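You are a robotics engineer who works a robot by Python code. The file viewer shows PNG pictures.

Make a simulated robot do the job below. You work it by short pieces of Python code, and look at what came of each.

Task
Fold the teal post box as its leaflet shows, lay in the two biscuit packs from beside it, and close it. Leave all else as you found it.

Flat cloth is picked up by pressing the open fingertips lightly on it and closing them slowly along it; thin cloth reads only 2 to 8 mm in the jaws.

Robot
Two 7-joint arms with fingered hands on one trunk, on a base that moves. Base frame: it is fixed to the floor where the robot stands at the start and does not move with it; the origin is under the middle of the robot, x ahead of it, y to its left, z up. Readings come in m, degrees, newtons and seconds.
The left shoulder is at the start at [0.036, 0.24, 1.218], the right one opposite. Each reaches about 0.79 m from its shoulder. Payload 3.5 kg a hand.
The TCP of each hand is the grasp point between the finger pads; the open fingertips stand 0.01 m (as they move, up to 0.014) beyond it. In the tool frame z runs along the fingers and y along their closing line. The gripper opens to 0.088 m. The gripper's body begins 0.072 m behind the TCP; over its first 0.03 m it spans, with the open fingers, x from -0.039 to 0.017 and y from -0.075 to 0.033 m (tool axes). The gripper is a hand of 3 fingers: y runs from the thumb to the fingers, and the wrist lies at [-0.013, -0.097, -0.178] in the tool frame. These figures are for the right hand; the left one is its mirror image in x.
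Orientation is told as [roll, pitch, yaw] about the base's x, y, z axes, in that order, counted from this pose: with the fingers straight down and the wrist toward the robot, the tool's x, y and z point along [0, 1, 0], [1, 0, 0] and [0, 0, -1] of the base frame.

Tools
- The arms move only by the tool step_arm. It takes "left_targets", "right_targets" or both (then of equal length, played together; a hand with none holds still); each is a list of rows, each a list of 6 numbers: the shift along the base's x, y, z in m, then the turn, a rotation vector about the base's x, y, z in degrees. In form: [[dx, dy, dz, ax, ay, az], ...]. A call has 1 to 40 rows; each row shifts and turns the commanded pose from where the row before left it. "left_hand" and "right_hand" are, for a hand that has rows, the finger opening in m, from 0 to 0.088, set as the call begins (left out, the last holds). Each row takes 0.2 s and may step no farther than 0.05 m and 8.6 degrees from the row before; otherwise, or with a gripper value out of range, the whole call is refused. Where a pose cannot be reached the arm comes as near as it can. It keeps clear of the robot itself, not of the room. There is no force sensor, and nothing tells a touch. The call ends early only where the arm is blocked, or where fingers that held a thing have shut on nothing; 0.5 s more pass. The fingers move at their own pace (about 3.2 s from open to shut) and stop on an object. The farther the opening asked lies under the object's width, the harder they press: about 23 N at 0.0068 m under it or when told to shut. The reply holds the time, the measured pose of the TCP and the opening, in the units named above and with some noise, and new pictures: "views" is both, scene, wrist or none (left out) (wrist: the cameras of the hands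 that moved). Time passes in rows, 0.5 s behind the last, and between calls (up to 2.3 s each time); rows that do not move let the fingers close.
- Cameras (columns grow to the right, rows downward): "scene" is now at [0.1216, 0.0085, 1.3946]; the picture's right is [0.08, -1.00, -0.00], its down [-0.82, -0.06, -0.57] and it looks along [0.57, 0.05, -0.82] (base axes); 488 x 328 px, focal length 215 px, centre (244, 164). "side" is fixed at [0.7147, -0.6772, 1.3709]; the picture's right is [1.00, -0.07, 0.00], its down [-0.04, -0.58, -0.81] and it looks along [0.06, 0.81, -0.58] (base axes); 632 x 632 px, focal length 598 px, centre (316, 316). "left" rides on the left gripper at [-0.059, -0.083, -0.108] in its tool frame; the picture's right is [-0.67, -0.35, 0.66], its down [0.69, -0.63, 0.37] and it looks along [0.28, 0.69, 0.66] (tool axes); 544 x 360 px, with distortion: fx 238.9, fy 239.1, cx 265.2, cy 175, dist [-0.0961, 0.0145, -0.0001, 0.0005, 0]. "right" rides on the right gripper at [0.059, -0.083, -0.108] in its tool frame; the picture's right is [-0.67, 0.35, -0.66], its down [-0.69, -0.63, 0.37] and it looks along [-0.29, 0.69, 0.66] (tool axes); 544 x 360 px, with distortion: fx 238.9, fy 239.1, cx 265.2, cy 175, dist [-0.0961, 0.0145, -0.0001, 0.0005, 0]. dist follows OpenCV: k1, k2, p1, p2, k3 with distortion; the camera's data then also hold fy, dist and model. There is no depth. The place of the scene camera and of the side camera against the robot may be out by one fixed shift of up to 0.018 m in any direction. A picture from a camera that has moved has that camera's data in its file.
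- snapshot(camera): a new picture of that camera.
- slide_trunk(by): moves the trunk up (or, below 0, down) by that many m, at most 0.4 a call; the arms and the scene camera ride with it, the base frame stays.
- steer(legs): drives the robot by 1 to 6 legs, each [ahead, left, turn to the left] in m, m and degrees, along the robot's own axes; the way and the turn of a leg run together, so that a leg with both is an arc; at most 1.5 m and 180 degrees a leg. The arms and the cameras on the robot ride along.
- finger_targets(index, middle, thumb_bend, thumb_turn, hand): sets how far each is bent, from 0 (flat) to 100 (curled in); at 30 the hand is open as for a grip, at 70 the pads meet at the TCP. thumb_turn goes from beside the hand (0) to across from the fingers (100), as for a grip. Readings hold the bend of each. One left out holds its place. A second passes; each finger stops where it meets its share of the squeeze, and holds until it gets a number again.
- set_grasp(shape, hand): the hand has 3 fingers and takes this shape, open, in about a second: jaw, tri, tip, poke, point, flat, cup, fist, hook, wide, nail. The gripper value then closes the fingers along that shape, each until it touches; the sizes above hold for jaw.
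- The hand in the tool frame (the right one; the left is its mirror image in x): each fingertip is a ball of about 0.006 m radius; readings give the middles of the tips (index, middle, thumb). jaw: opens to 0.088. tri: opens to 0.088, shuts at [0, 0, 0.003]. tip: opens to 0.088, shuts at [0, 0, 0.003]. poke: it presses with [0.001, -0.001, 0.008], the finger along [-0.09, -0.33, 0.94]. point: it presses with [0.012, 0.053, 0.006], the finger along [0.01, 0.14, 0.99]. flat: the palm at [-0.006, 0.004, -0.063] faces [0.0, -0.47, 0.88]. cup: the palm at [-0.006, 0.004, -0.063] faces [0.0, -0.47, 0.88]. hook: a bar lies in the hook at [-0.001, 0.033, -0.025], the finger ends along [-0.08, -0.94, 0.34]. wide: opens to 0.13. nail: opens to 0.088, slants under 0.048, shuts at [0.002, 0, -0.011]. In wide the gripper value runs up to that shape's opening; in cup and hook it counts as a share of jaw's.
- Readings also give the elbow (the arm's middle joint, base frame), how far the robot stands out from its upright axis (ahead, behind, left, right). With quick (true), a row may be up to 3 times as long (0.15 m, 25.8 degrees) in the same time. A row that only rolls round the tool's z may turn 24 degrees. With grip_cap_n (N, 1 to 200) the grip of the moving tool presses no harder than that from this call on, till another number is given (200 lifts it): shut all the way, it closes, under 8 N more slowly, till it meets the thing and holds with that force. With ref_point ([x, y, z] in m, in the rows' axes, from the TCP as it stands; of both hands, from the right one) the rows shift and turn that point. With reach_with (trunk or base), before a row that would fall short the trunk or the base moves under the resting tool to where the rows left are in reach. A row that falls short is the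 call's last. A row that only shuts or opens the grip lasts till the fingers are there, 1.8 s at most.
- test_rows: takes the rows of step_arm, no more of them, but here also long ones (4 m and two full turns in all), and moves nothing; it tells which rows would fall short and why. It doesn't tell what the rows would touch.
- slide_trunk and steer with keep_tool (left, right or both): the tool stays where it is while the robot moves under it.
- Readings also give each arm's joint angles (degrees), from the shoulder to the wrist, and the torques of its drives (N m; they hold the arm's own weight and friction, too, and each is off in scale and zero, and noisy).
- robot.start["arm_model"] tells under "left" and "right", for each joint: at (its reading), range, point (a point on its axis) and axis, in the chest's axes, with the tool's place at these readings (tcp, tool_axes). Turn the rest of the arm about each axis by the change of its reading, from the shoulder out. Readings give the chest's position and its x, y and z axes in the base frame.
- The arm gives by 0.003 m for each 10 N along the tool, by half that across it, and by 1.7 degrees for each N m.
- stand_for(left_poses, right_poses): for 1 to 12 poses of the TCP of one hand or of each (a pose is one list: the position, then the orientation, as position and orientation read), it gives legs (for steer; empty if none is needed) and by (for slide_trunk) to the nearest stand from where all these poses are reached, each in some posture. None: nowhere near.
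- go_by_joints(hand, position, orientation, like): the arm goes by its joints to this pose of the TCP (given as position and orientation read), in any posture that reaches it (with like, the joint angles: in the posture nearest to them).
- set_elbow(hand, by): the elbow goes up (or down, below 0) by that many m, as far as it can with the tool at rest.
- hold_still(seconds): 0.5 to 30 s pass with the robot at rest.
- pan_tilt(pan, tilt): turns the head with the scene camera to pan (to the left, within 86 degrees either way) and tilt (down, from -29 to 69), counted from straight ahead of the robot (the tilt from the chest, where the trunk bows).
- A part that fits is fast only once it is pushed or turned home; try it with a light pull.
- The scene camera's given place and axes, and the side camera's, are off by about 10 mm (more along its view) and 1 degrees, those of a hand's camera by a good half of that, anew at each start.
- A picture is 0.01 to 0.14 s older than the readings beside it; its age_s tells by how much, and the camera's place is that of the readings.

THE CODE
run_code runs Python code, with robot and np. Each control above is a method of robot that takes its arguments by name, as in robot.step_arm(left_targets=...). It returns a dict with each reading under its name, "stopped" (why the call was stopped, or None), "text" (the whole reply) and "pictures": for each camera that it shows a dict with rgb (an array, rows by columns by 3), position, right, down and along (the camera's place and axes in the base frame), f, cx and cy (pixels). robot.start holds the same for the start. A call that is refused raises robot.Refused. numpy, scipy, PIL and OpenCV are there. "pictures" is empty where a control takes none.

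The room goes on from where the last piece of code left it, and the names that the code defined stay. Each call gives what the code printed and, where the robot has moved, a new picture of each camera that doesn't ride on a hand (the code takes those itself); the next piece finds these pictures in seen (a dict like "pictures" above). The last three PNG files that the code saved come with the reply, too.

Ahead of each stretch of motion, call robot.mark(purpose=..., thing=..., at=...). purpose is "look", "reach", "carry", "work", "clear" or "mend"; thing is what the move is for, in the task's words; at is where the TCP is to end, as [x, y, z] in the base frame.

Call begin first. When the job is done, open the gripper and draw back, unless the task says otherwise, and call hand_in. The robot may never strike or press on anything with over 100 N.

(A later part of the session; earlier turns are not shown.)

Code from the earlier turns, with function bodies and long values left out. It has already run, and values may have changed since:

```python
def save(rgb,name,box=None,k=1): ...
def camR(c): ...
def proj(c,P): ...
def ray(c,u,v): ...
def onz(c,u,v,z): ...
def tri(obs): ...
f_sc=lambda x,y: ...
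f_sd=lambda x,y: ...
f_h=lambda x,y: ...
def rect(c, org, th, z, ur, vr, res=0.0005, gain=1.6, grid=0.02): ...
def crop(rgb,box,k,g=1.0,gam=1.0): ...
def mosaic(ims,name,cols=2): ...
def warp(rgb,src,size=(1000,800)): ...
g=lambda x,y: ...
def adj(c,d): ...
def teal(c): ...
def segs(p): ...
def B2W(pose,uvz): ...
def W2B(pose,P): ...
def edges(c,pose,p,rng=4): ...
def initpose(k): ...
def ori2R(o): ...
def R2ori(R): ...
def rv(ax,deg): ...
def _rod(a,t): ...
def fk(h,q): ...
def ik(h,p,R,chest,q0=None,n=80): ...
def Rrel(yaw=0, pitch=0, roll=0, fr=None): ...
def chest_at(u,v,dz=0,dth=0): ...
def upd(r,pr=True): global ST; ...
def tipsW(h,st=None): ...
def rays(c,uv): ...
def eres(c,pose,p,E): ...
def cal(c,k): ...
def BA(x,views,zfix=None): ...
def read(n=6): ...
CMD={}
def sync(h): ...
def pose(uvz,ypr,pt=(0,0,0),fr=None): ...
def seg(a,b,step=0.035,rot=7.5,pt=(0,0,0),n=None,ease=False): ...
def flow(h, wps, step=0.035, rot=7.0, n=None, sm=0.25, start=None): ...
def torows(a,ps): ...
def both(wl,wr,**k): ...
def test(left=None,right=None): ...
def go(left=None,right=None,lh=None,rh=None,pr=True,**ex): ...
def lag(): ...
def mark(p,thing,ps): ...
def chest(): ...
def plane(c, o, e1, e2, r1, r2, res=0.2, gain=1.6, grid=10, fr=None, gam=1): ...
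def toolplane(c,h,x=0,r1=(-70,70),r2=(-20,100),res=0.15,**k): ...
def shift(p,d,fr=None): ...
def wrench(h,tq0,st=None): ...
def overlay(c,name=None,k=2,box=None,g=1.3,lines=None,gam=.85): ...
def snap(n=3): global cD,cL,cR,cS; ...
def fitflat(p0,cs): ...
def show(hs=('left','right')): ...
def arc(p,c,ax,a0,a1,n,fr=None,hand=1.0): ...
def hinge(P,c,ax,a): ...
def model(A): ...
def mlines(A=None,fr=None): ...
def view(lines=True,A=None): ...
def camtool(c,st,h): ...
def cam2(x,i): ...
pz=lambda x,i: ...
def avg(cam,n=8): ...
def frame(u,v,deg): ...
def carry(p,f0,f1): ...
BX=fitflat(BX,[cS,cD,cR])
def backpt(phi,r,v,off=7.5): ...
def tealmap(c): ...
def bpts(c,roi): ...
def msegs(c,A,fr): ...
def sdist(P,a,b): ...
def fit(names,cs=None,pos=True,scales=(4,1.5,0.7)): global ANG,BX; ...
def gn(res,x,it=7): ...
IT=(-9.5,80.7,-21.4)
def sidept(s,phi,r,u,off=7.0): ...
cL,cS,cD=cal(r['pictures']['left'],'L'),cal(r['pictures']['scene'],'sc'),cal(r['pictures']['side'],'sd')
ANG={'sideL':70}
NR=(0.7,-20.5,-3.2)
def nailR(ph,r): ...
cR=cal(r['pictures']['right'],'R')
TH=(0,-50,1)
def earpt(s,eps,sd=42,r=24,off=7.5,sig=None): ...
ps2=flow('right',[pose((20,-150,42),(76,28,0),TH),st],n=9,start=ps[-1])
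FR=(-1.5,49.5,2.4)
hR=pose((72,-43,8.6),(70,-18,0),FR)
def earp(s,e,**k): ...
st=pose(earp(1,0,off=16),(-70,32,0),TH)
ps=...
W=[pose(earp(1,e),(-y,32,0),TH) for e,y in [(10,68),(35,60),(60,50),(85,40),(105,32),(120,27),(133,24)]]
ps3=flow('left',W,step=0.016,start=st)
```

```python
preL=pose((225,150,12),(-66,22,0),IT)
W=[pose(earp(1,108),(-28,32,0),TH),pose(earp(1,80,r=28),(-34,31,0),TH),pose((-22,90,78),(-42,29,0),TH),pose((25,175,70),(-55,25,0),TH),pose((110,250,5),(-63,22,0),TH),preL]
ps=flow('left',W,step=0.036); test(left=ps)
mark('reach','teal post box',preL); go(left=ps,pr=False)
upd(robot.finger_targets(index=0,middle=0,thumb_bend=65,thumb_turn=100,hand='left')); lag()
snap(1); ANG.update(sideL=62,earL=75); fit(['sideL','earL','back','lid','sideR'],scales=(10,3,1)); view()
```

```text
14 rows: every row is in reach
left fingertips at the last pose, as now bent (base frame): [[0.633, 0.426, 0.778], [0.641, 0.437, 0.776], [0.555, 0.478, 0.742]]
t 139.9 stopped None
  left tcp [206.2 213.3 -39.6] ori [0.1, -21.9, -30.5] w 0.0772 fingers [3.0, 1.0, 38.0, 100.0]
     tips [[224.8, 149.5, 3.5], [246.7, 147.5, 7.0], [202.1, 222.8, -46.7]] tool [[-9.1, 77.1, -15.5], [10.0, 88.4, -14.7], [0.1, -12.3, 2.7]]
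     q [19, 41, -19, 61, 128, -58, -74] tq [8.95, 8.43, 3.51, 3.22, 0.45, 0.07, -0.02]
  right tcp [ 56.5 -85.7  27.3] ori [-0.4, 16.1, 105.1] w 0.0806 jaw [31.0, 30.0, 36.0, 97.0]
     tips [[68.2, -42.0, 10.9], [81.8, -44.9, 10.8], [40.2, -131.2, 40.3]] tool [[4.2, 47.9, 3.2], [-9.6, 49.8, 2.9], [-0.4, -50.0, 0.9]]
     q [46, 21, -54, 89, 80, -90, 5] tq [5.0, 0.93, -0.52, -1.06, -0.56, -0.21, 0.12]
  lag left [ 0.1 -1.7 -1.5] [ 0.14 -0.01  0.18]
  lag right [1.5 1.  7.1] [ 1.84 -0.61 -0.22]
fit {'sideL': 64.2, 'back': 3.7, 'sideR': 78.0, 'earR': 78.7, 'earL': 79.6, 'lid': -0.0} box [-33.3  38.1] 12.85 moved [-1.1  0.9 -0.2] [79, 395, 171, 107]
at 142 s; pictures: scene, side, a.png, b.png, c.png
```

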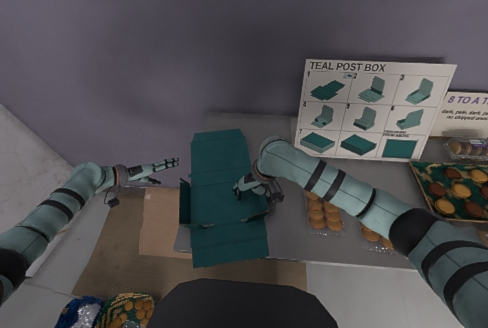

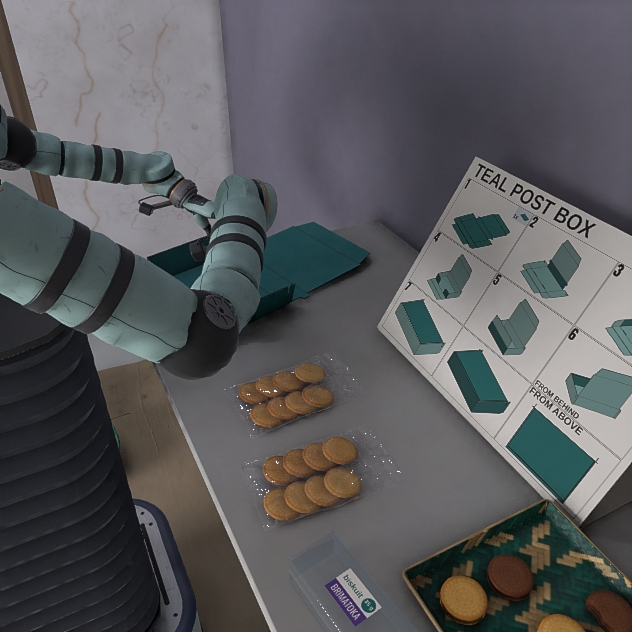

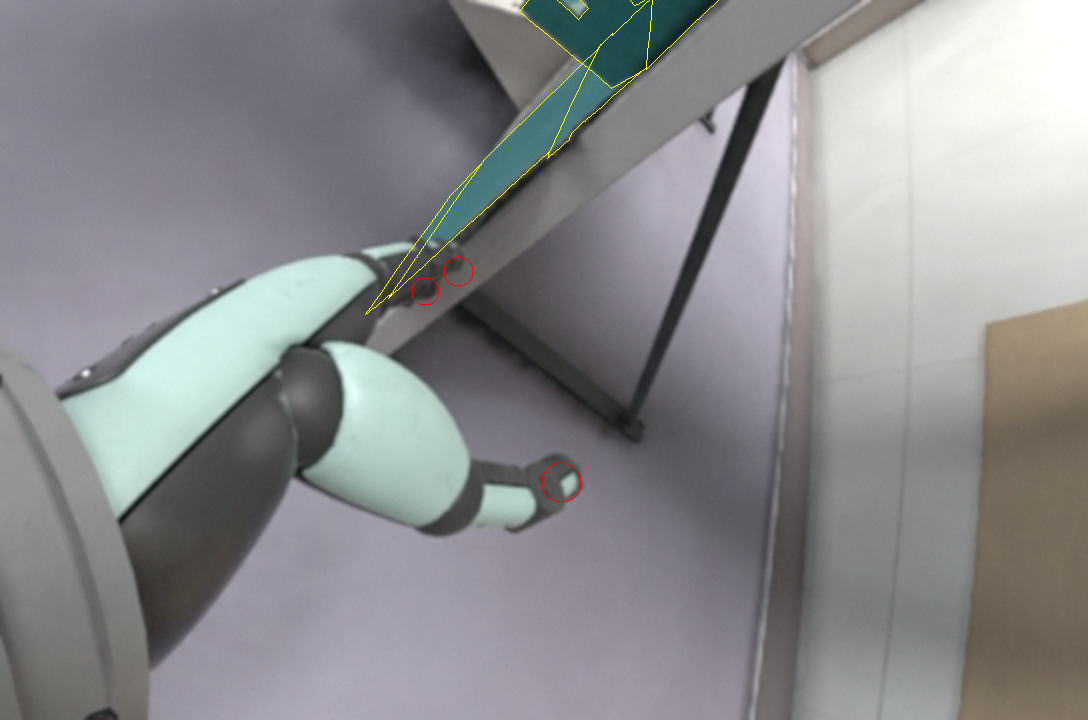

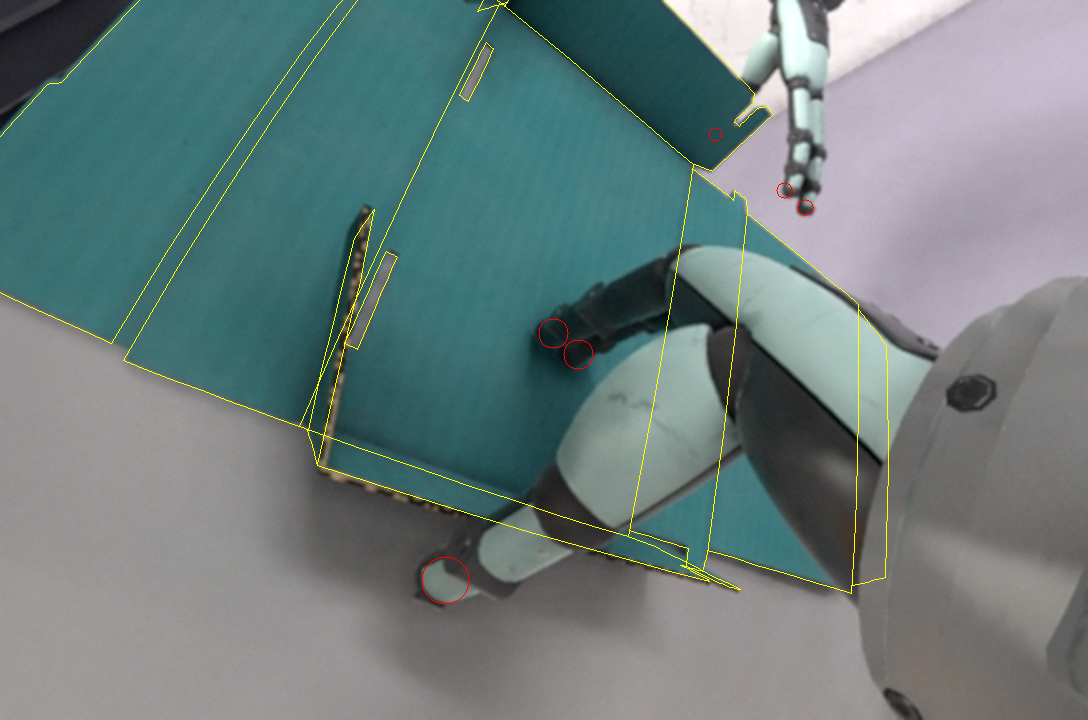

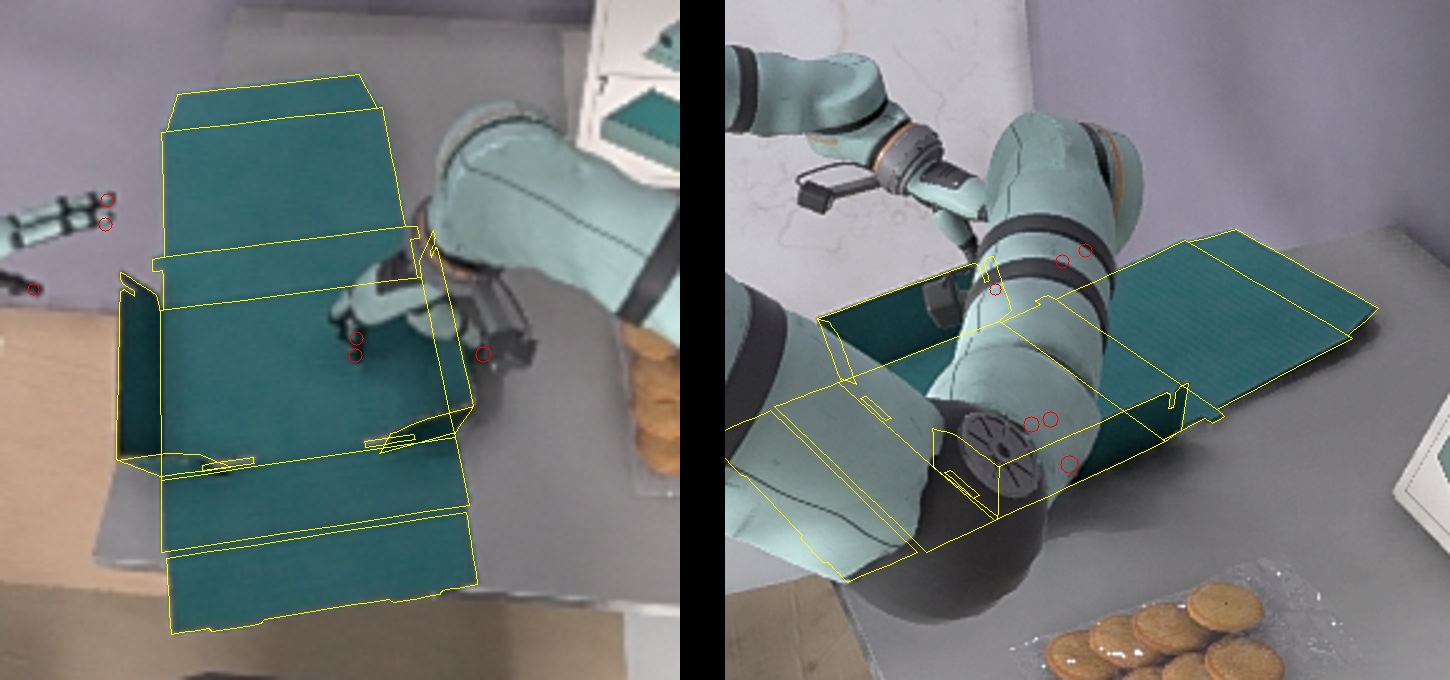

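```python
W=[pose((250,118,-6),(-66,22,0),IT),pose((255,92,-5),(-66,22,0),IT)]
ps=flow('left',W,step=0.02)
W=[pose(backpt(*a),(y,22,ro),IT) for a,y,ro in [((6,119,90),-66,0),((15,116,87),-68,0),((27,110,78),-72,-5),((42,100,72),-77,-15),((55,93,68),-82,-26),((67,88,66),-87,-36),((78,86,64),-90,-40)]]
ps+=flow('left',W,step=0.018,start=ps[-1]); test(left=ps)
mark('work','teal post box',ps[-1]); go(left=ps)
snap(1); ANG.update(back=78); fit(['sideL','back','lid','sideR'],scales=(6,2,1)); view()
```

```text
17 rows: every row is in reach
left fingertips at the last pose, as now bent (base frame): [[0.645, 0.304, 0.883], [0.661, 0.304, 0.869], [0.573, 0.349, 0.836]]
t 148.2 stopped None
  left tcp [137.7 127.5  38.9] ori [-41.9, -16.6, -40.3] w 0.086 fingers [0.0, 0.0, 70.0, 100.0]
     tips [[165.1, 58.3, 86.7], [175.7, 50.6, 70.0], [128.4, 138.3, 37.1]] tool [[-9.7, 84.5, -24.5], [9.1, 89.4, -15.9], [-6.0, -12.8, 2.8]]
     q [37, 36, -28, 48, 149, -107, -29] tq [12.18, 7.3, 2.78, 2.78, 0.5, -0.19, -0.06]
  lag left [ 1.6 -3.   0. ] [ 0.18 -0.17  0.08]
  lag right [1.1 0.6 7. ] [ 1.93 -0.72  0.01]
fit {'sideL': 63.9, 'back': 75.4, 'sideR': 77.9, 'earR': 78.7, 'earL': 79.6, 'lid': 8.6} box [-32.2  40.3] 12.81 moved [ 1.6  1.9 -0. ] [506, 499, 188, 145]
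at 150 s; pictures: scene, side, a.png, b.png, c.png
```

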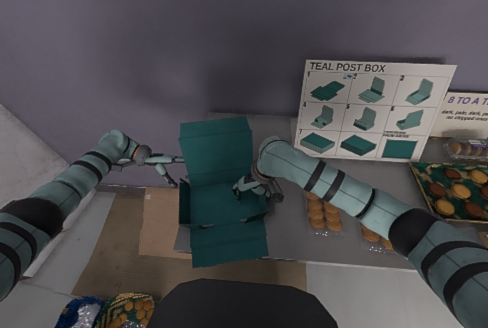

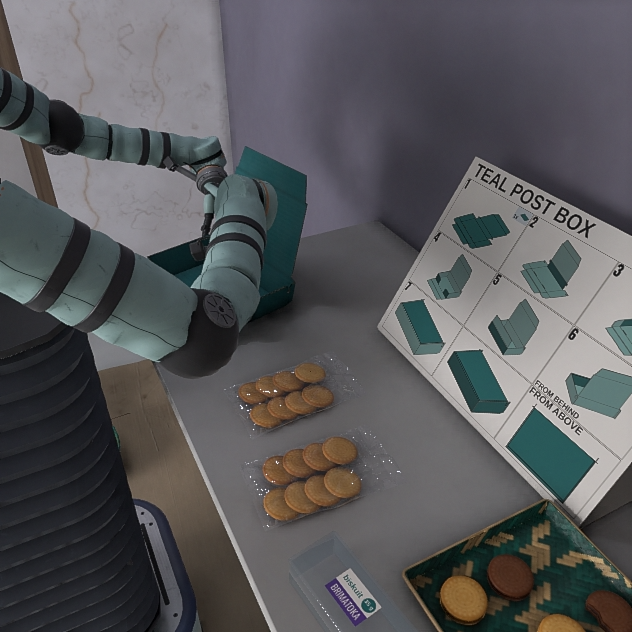

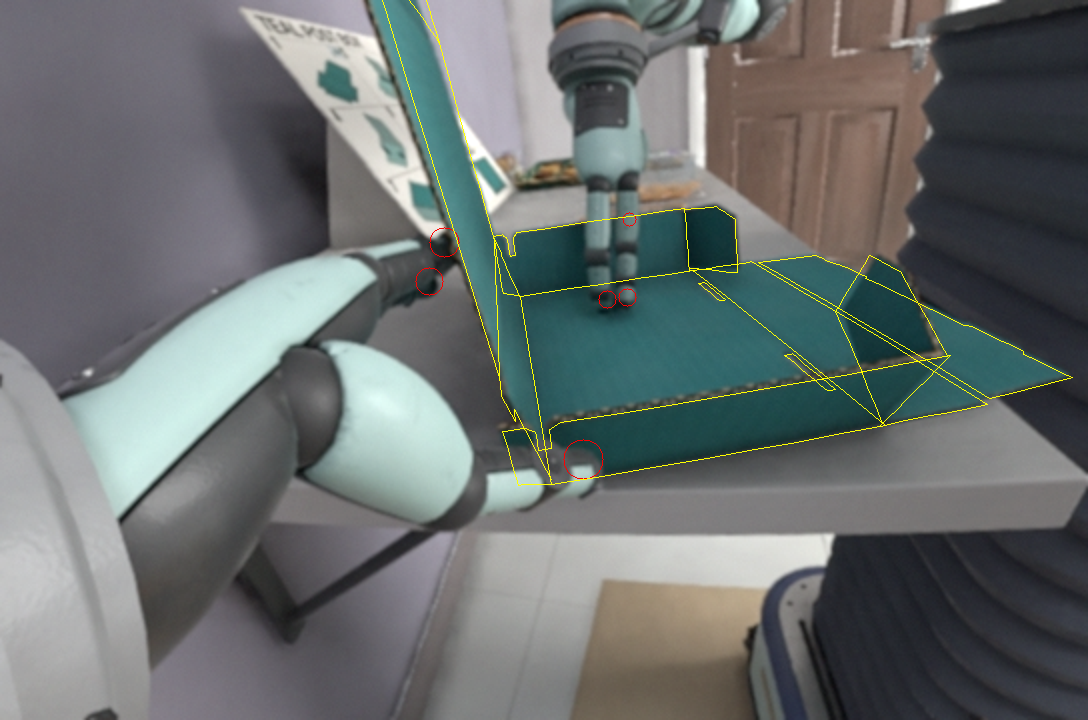

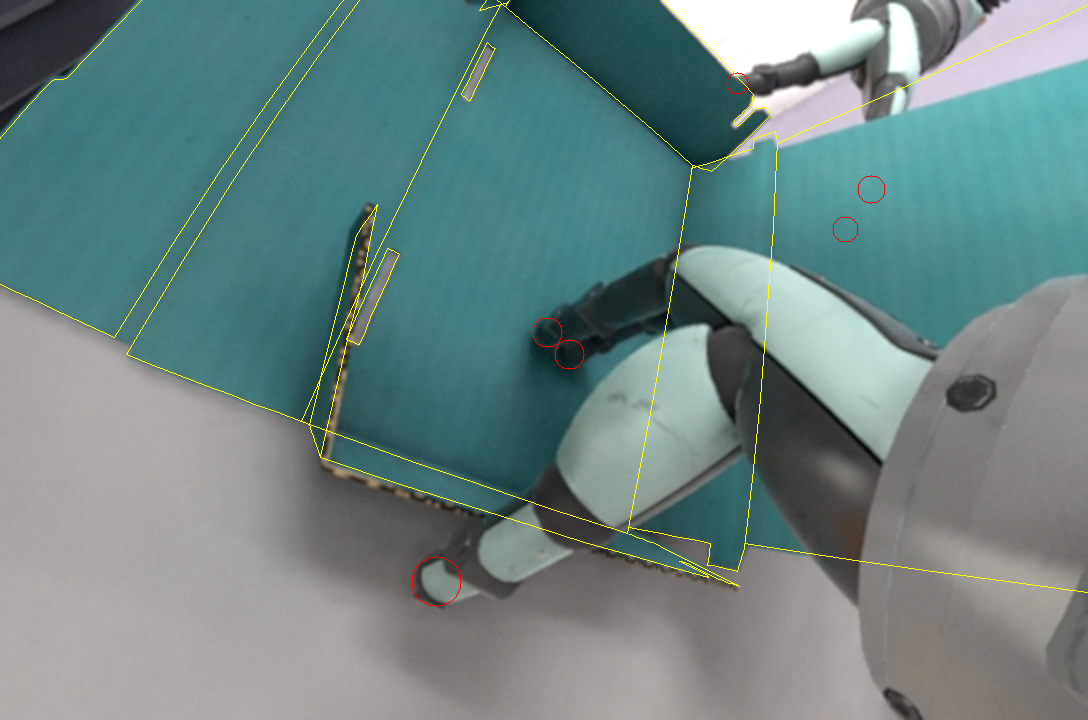

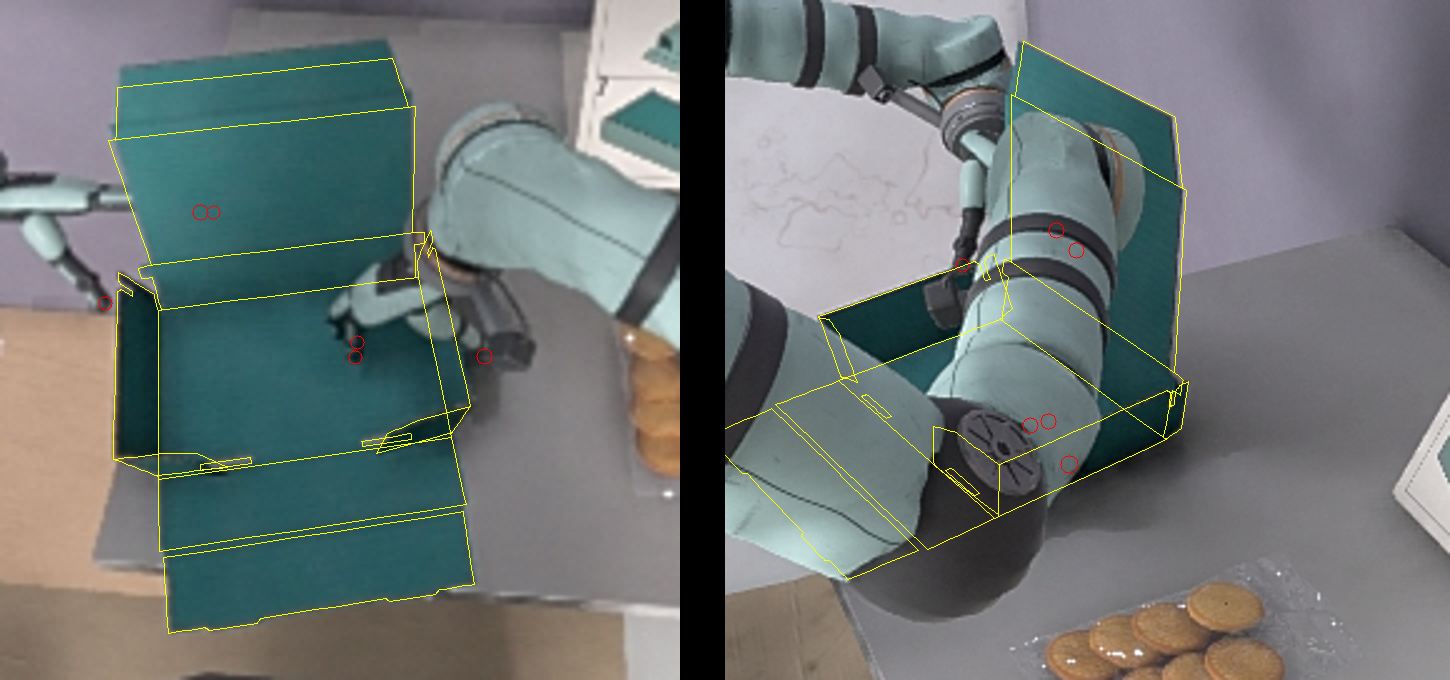

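```python
a=shift(CMD['left'],(-7,-20,-2)); b=shift(a,(-12,0,0))
mark('work','teal post box',b)
go(left=seg(CMD['left'],a,n=4,ease=True),pr=False)
upd(robot.finger_targets(thumb_bend=43,hand='right'),False)
go(left=seg(a,b,n=5)); show(['right'])
snap(1); ANG.update(back=87,sideL=83,sideR=83); fit(['sideL','back','lid','sideR'],scales=(6,2,1)); view()
def zoom(c,P,half=35,k=8,lines=True,g=1.8):
    q=proj(c,B2W(BX,[P]))[0].astype(int); return overlay(c,None,k,(q[0]-half,q[1]-half,q[0]+half,q[1]+half),g,mlines() if lines else None,.7)
mosaic([zoom(cL,(137,105,40),lines=False),zoom(cL,(137,-105,40),lines=False),zoom(cR,(137,105,40),lines=False),zoom(cR,(137,-105,40),lines=False)],'c.png')
```

```text
t 155.3 stopped None
  left tcp [116.4 106.8  36.2] ori [-42.1, -16.6, -40.3] w 0.0821 fingers [0.0, 0.0, 69.0, 100.0]
     tips [[136.8, 41.2, 82.4], [154.8, 30.8, 67.0], [103.8, 120.1, 36.0]] tool [[-14.2, 79.0, -20.4], [9.5, 88.6, -16.3], [-9.5, -15.4, 2.7]]
     q [33, 36, -28, 58, 145, -101, -28] tq [11.45, 6.11, 2.84, 2.88, 0.46, -0.32, -0.12]
  lag left [ 0.8 -2.  -0.7] [ 0.09 -0.    0.02]
  lag right [1.2 0.5 6.8] [ 2.03 -0.73  0.01]
t 155.3 stopped None
  right tcp [ 56.  -88.7  27. ] ori [-0.5, 15.9, 105.3] w 0.0684 fingers [31.0, 29.0, 46.0, 97.0]
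     tips [[67.4, -44.8, 10.8], [81.6, -45.6, 9.7], [41.8, -120.1, 34.0]] tool [[4.2, 47.9, 3.2], [-9.4, 52.1, 3.2], [2.8, -35.0, 2.7]]
     q [45, 21, -54, 89, 79, -90, 4] tq [3.94, 1.81, -1.19, -1.67, -0.58, -0.89, 0.12]
fit {'sideL': 74.9, 'back': 91.3, 'sideR': 81.9, 'earR': 78.7, 'earL': 79.6, 'lid': 5.3} box [-31.9  41.5] 12.43 moved [ 0.6  1.1 -0.4] [520, 443, 164, 117]
at 157 s; pictures: scene, side, a.png, b.png, c.png
```

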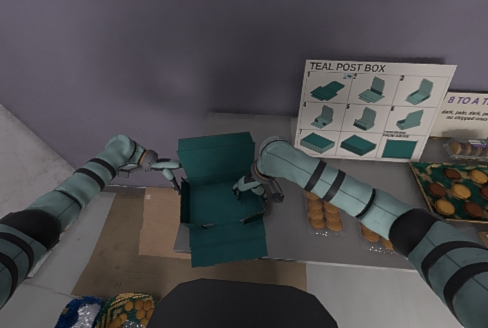

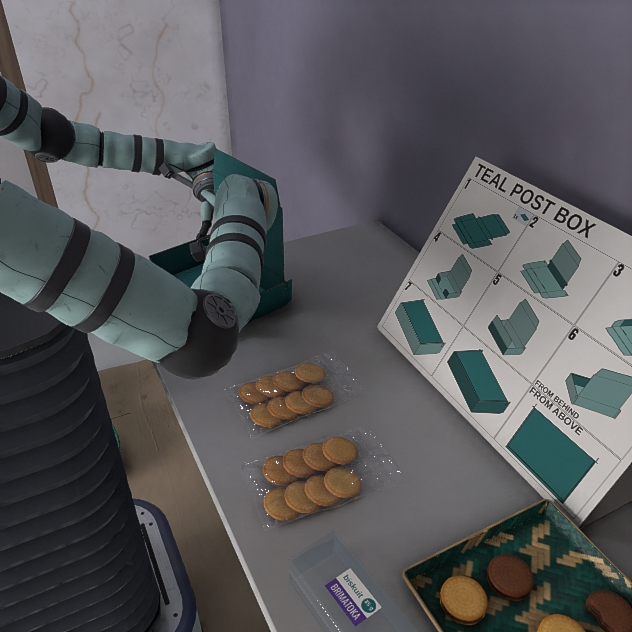

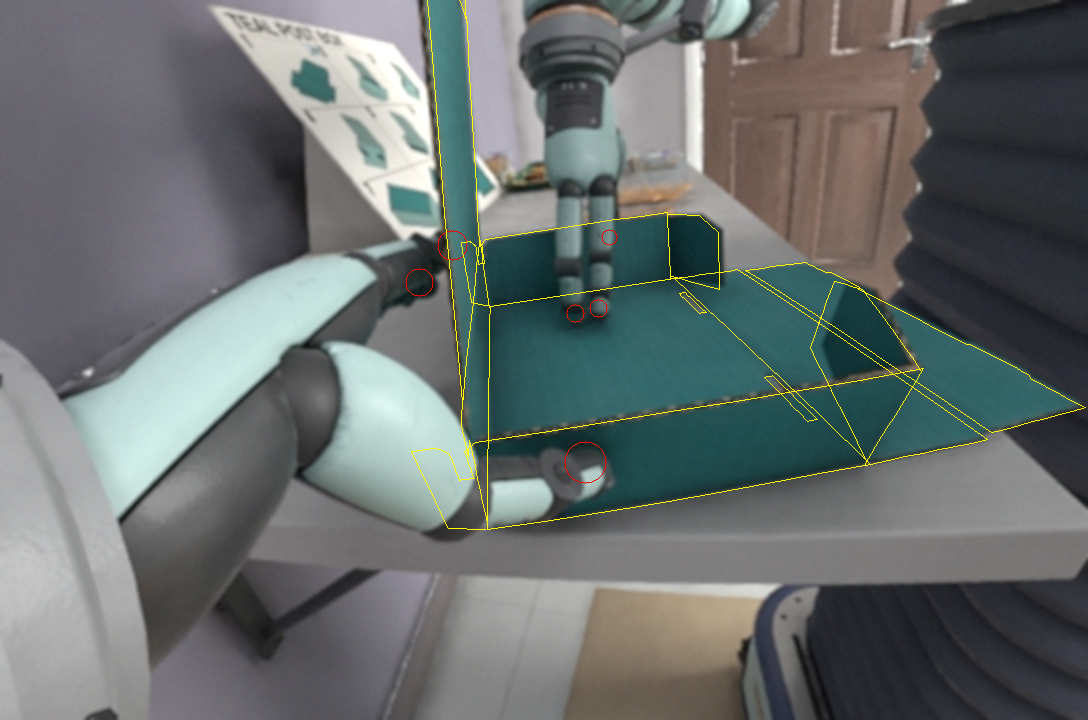

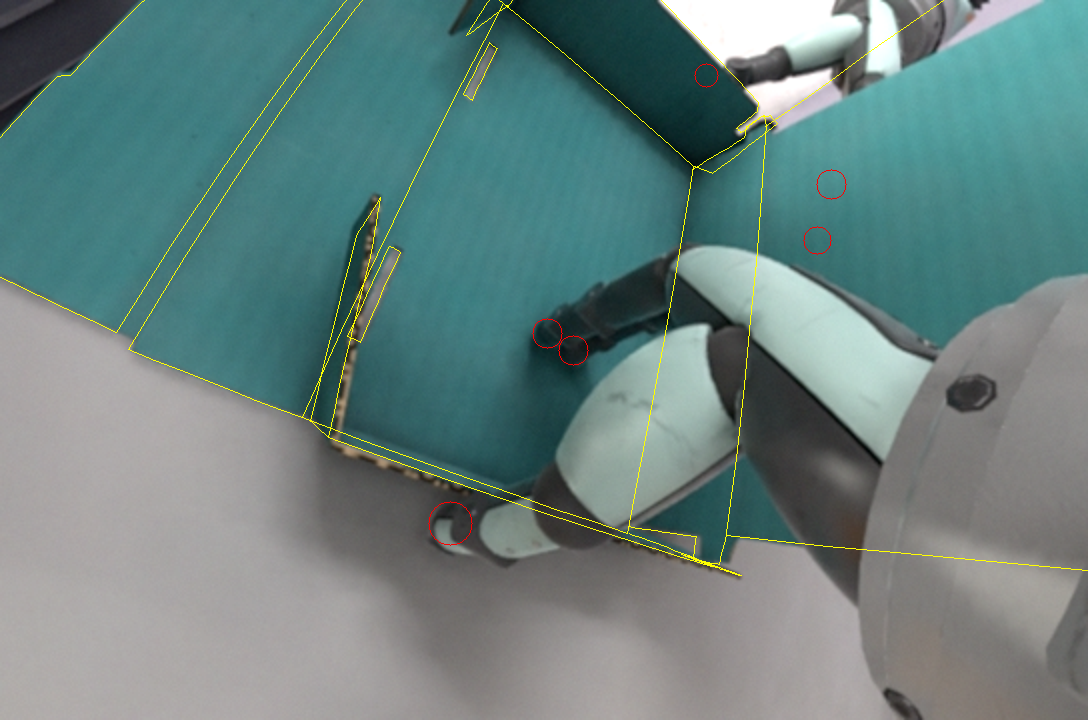

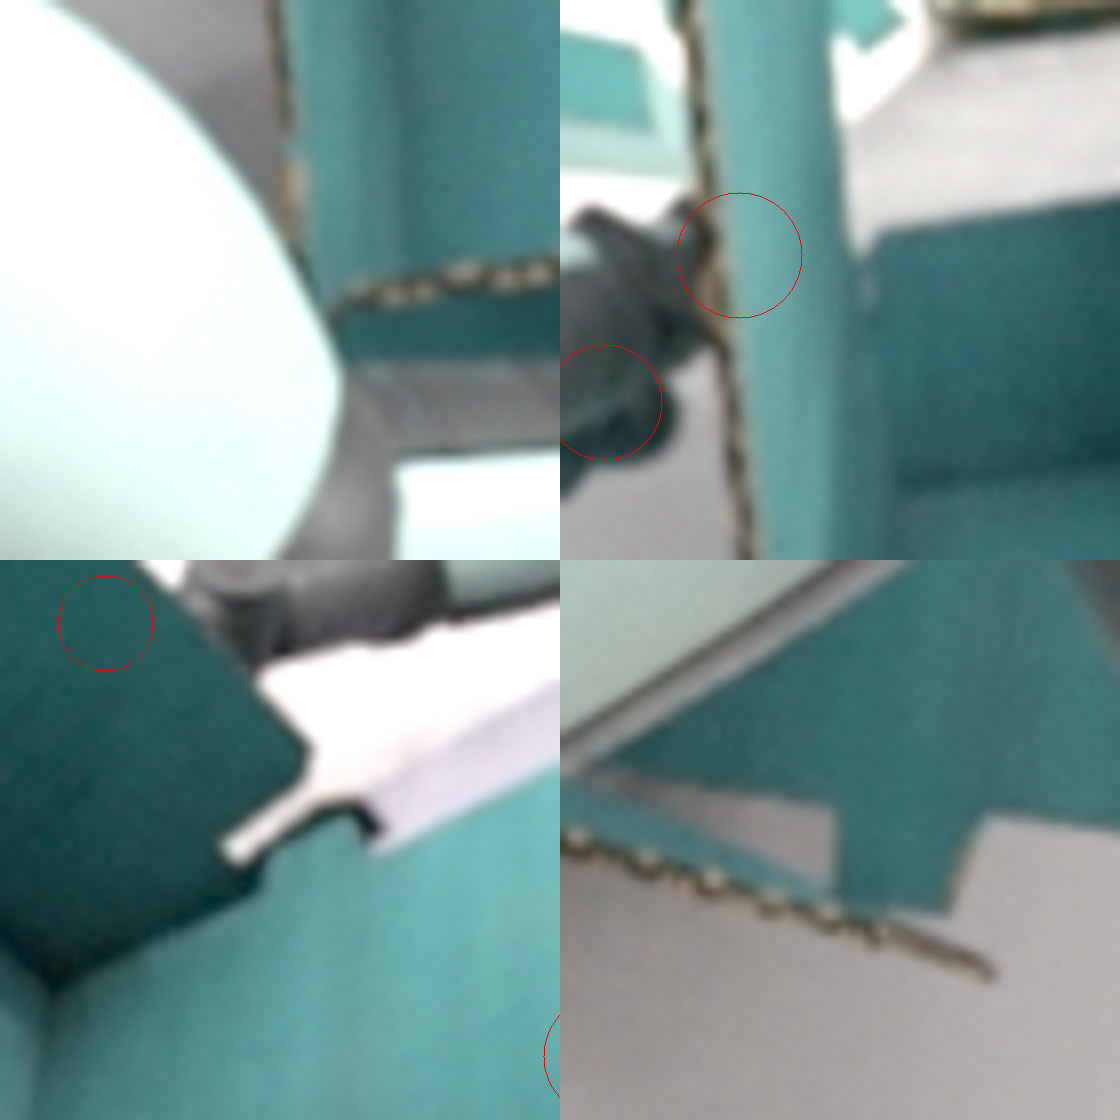

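```python
b=shift(CMD['left'],(-2.5,-9,0))
mark('work','teal post box',b)
upd(robot.finger_targets(thumb_bend=50,hand='right'),False)
go(left=seg(CMD['left'],b,n=5)); show(['right'])
snap(1); ANG.update(back=90,sideL=86,sideR=88); fit(['sideL','back','lid','sideR'],scales=(4,1)); view()
mosaic([zoom(cL,(137,105,40),lines=False),zoom(cL,(137,-105,40),lines=False),zoom(cR,(137,105,40),lines=False),zoom(cR,(137,-105,40),lines=False)],'c.png')
```

```text
t 161.0 stopped None
  left tcp [113.1  98.5  38.3] ori [-42.0, -16.6, -40.3] w 0.0998 fingers [0.0, 0.0, 32.0, 100.0]
     tips [[140.0, 30.8, 84.5], [151.9, 22.5, 70.7], [105.7, 121.8, 25.9]] tool [[-9.5, 82.6, -23.2], [8.4, 89.3, -17.3], [2.4, -26.9, 4.4]]
     q [32, 36, -28, 59, 144, -100, -27] tq [11.15, 6.19, 3.34, 3.08, 0.38, -0.05, -0.1]
  lag left [ 1.  -0.9  1.4] [ 0.13 -0.09  0.05]
  lag right [1.2 0.7 6.8] [ 2.02 -0.82  0.04]
t 161.0 stopped None
  right tcp [ 56.1 -89.2  27. ] ori [-0.6, 15.9, 105.3] w 0.0612 fingers [31.0, 29.0, 55.0, 97.0]
     tips [[67.2, -45.2, 10.8], [81.3, -45.9, 9.7], [43.2, -113.3, 32.3]] tool [[4.2, 47.9, 3.2], [-9.4, 52.1, 3.2], [4.2, -27.4, 2.3]]
     q [45, 21, -54, 89, 79, -90, 4] tq [3.92, 2.22, -1.15, -1.73, -0.5, -0.9, 0.12]
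fit {'sideL': 74.5, 'back': 90.6, 'sideR': 89.9, 'earR': 78.7, 'earL': 79.6, 'lid': 4.1} box [-31.7  41.6] 12.55 moved [0.2 0.1 0.1] [510, 420, 173, 136]
at 162 s; pictures: scene, side, a.png, b.png, c.png
```

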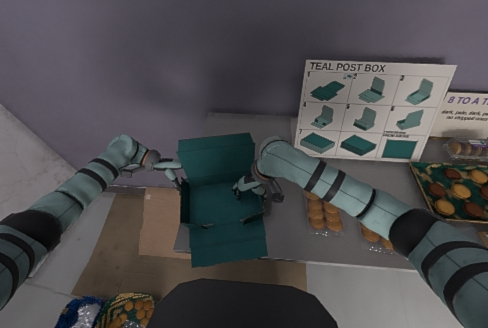

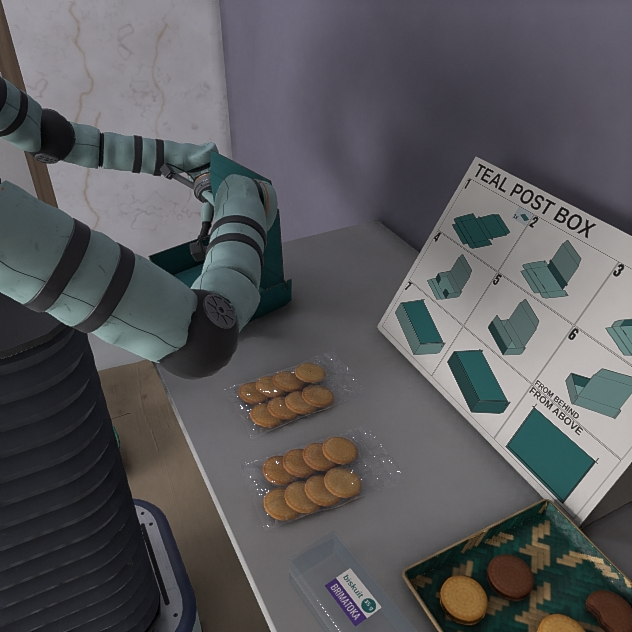

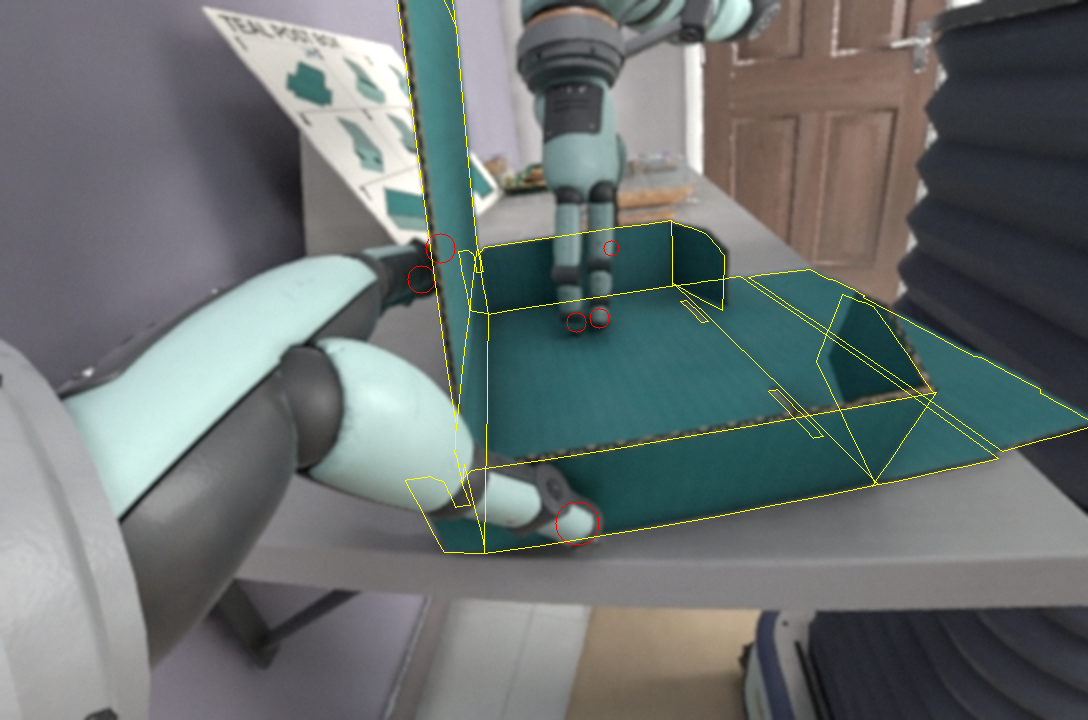

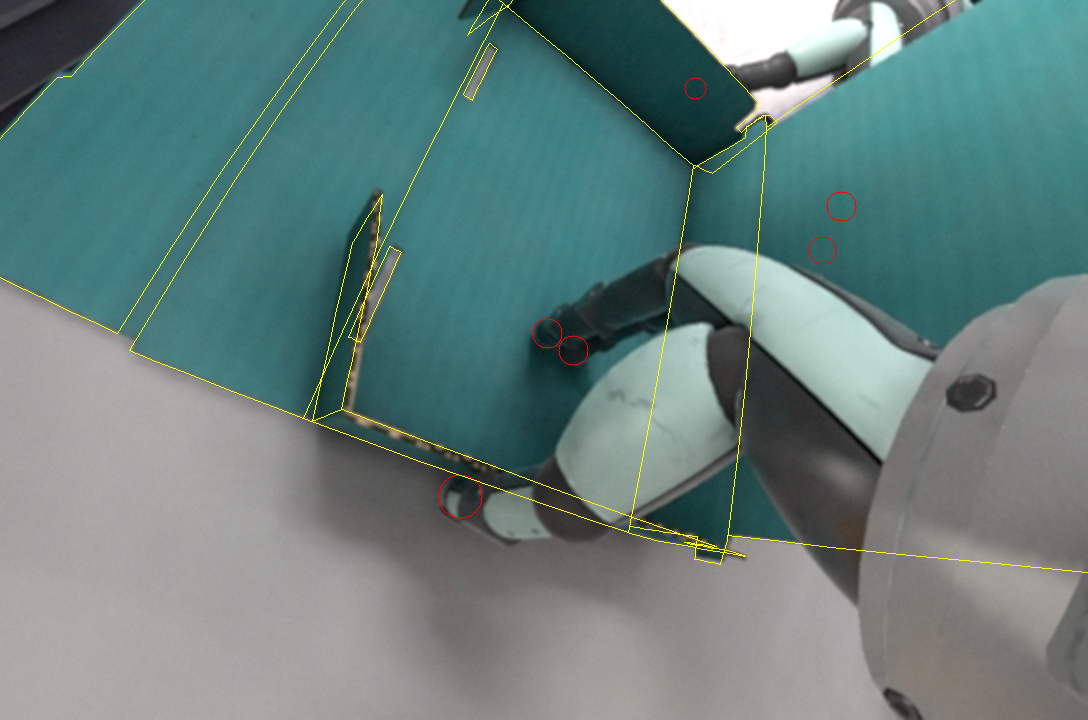

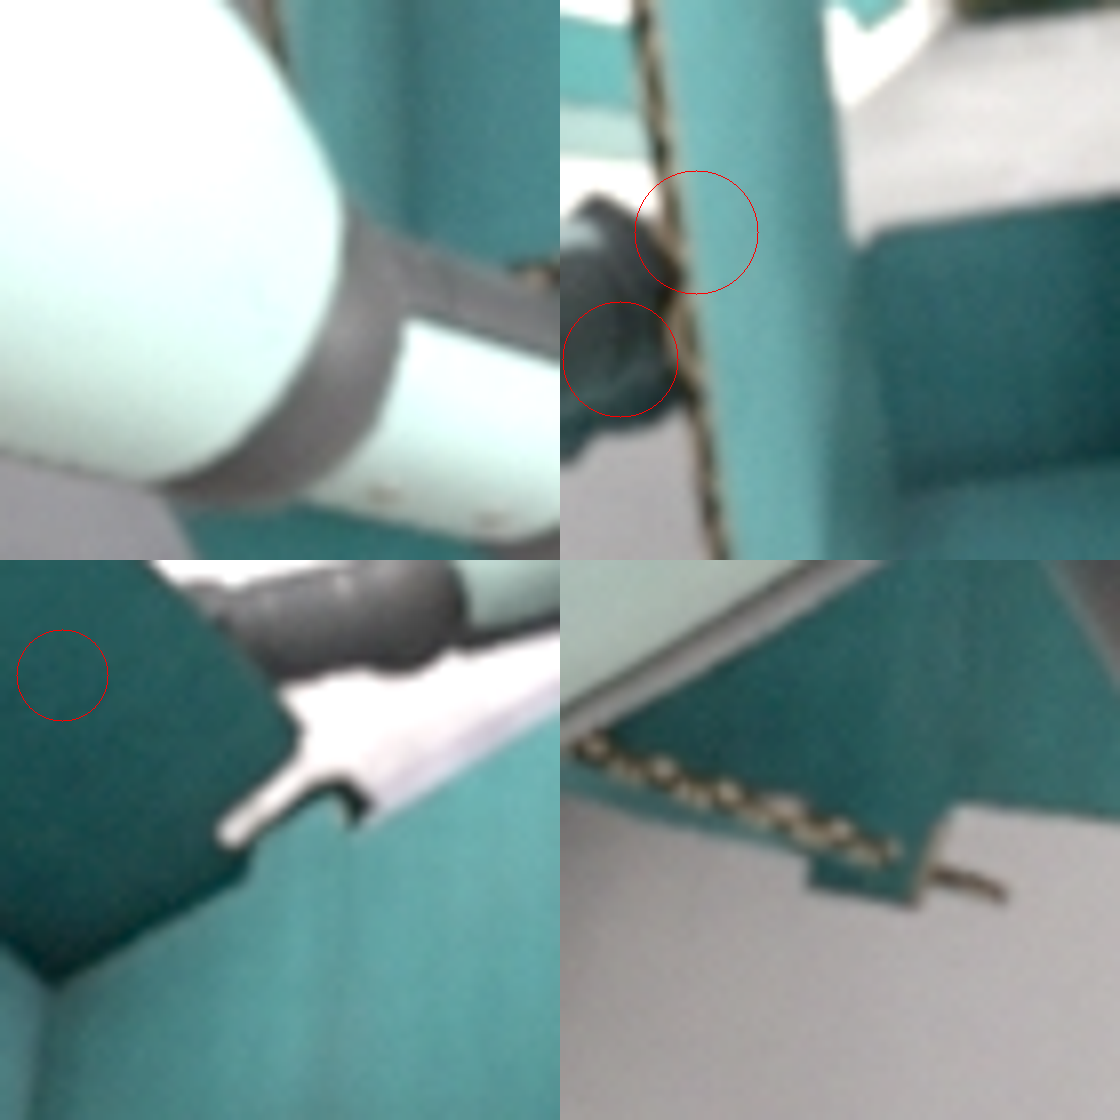

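```python
cur=W2B(BX,CMD['left'][0]+CMD['left'][1]@np.array(IT)/1000)[0]; print(cur)
b=pose(cur+(4,-7,5),(-90,27,-40),IT)
mark('work','teal post box',b)
go(left=seg(CMD['left'],b,n=5)); show(['right'])
snap(1); ANG.update(back=90,sideL=86,sideR=90,earL=74); fit(['sideL','back','lid','sideR','earL'],scales=(4,1)); view()
mosaic([zoom(cL,(137,105,40),lines=False),zoom(cL,(137,-105,40),lines=False),zoom(cR,(137,105,40),lines=False),zoom(cR,(137,-105,40),lines=False)],'c.png')
```

```text
[137.6049  32.6768  81.3614]
t 163.2 stopped None
  left tcp [113.4  87.1  37.2] ori [-43.0, -20.2, -37.2] w 0.1083 fingers [0.0, 0.0, 21.0, 100.0]
     tips [[146.3, 22.8, 92.7], [155.6, 15.2, 74.5], [100.0, 113.9, 23.5]] tool [[-10.4, 86.0, -27.9], [8.4, 89.3, -17.3], [-1.5, -32.6, 5.0]]
     q [31, 34, -26, 59, 145, -97, -30] tq [11.69, 5.89, 3.2, 3.0, 0.52, 0.1, -0.07]
  lag left [ 0.5 -0.7 -0.4] [ 0.26 -0.15 -0.07]
  lag right [1.2 0.8 6.8] [ 2.01 -0.82 -0.06]
t 163.2 stopped None
  right tcp [ 55.7 -89.2  27. ] ori [-0.6, 15.9, 105.2] w 0.0612 fingers [31.0, 29.0, 55.0, 97.0]
     tips [[66.9, -45.3, 10.8], [81.1, -46.0, 9.7], [42.7, -113.3, 32.3]] tool [[4.2, 47.9, 3.2], [-9.4, 52.1, 3.2], [4.2, -27.4, 2.3]]
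     q [45, 21, -54, 89, 79, -90, 4] tq [4.11, 1.84, -1.14, -1.92, -0.5, -0.9, 0.12]
fit {'sideL': 84.0, 'back': 88.6, 'sideR': 89.8, 'earR': 78.7, 'earL': 74.6, 'lid': 1.2} box [-32.   41.8] 12.59 moved [-0.2  0.2  0. ] [516, 441, 176, 140]
at 163 s; pictures: scene, side, a.png, b.png, c.png
```

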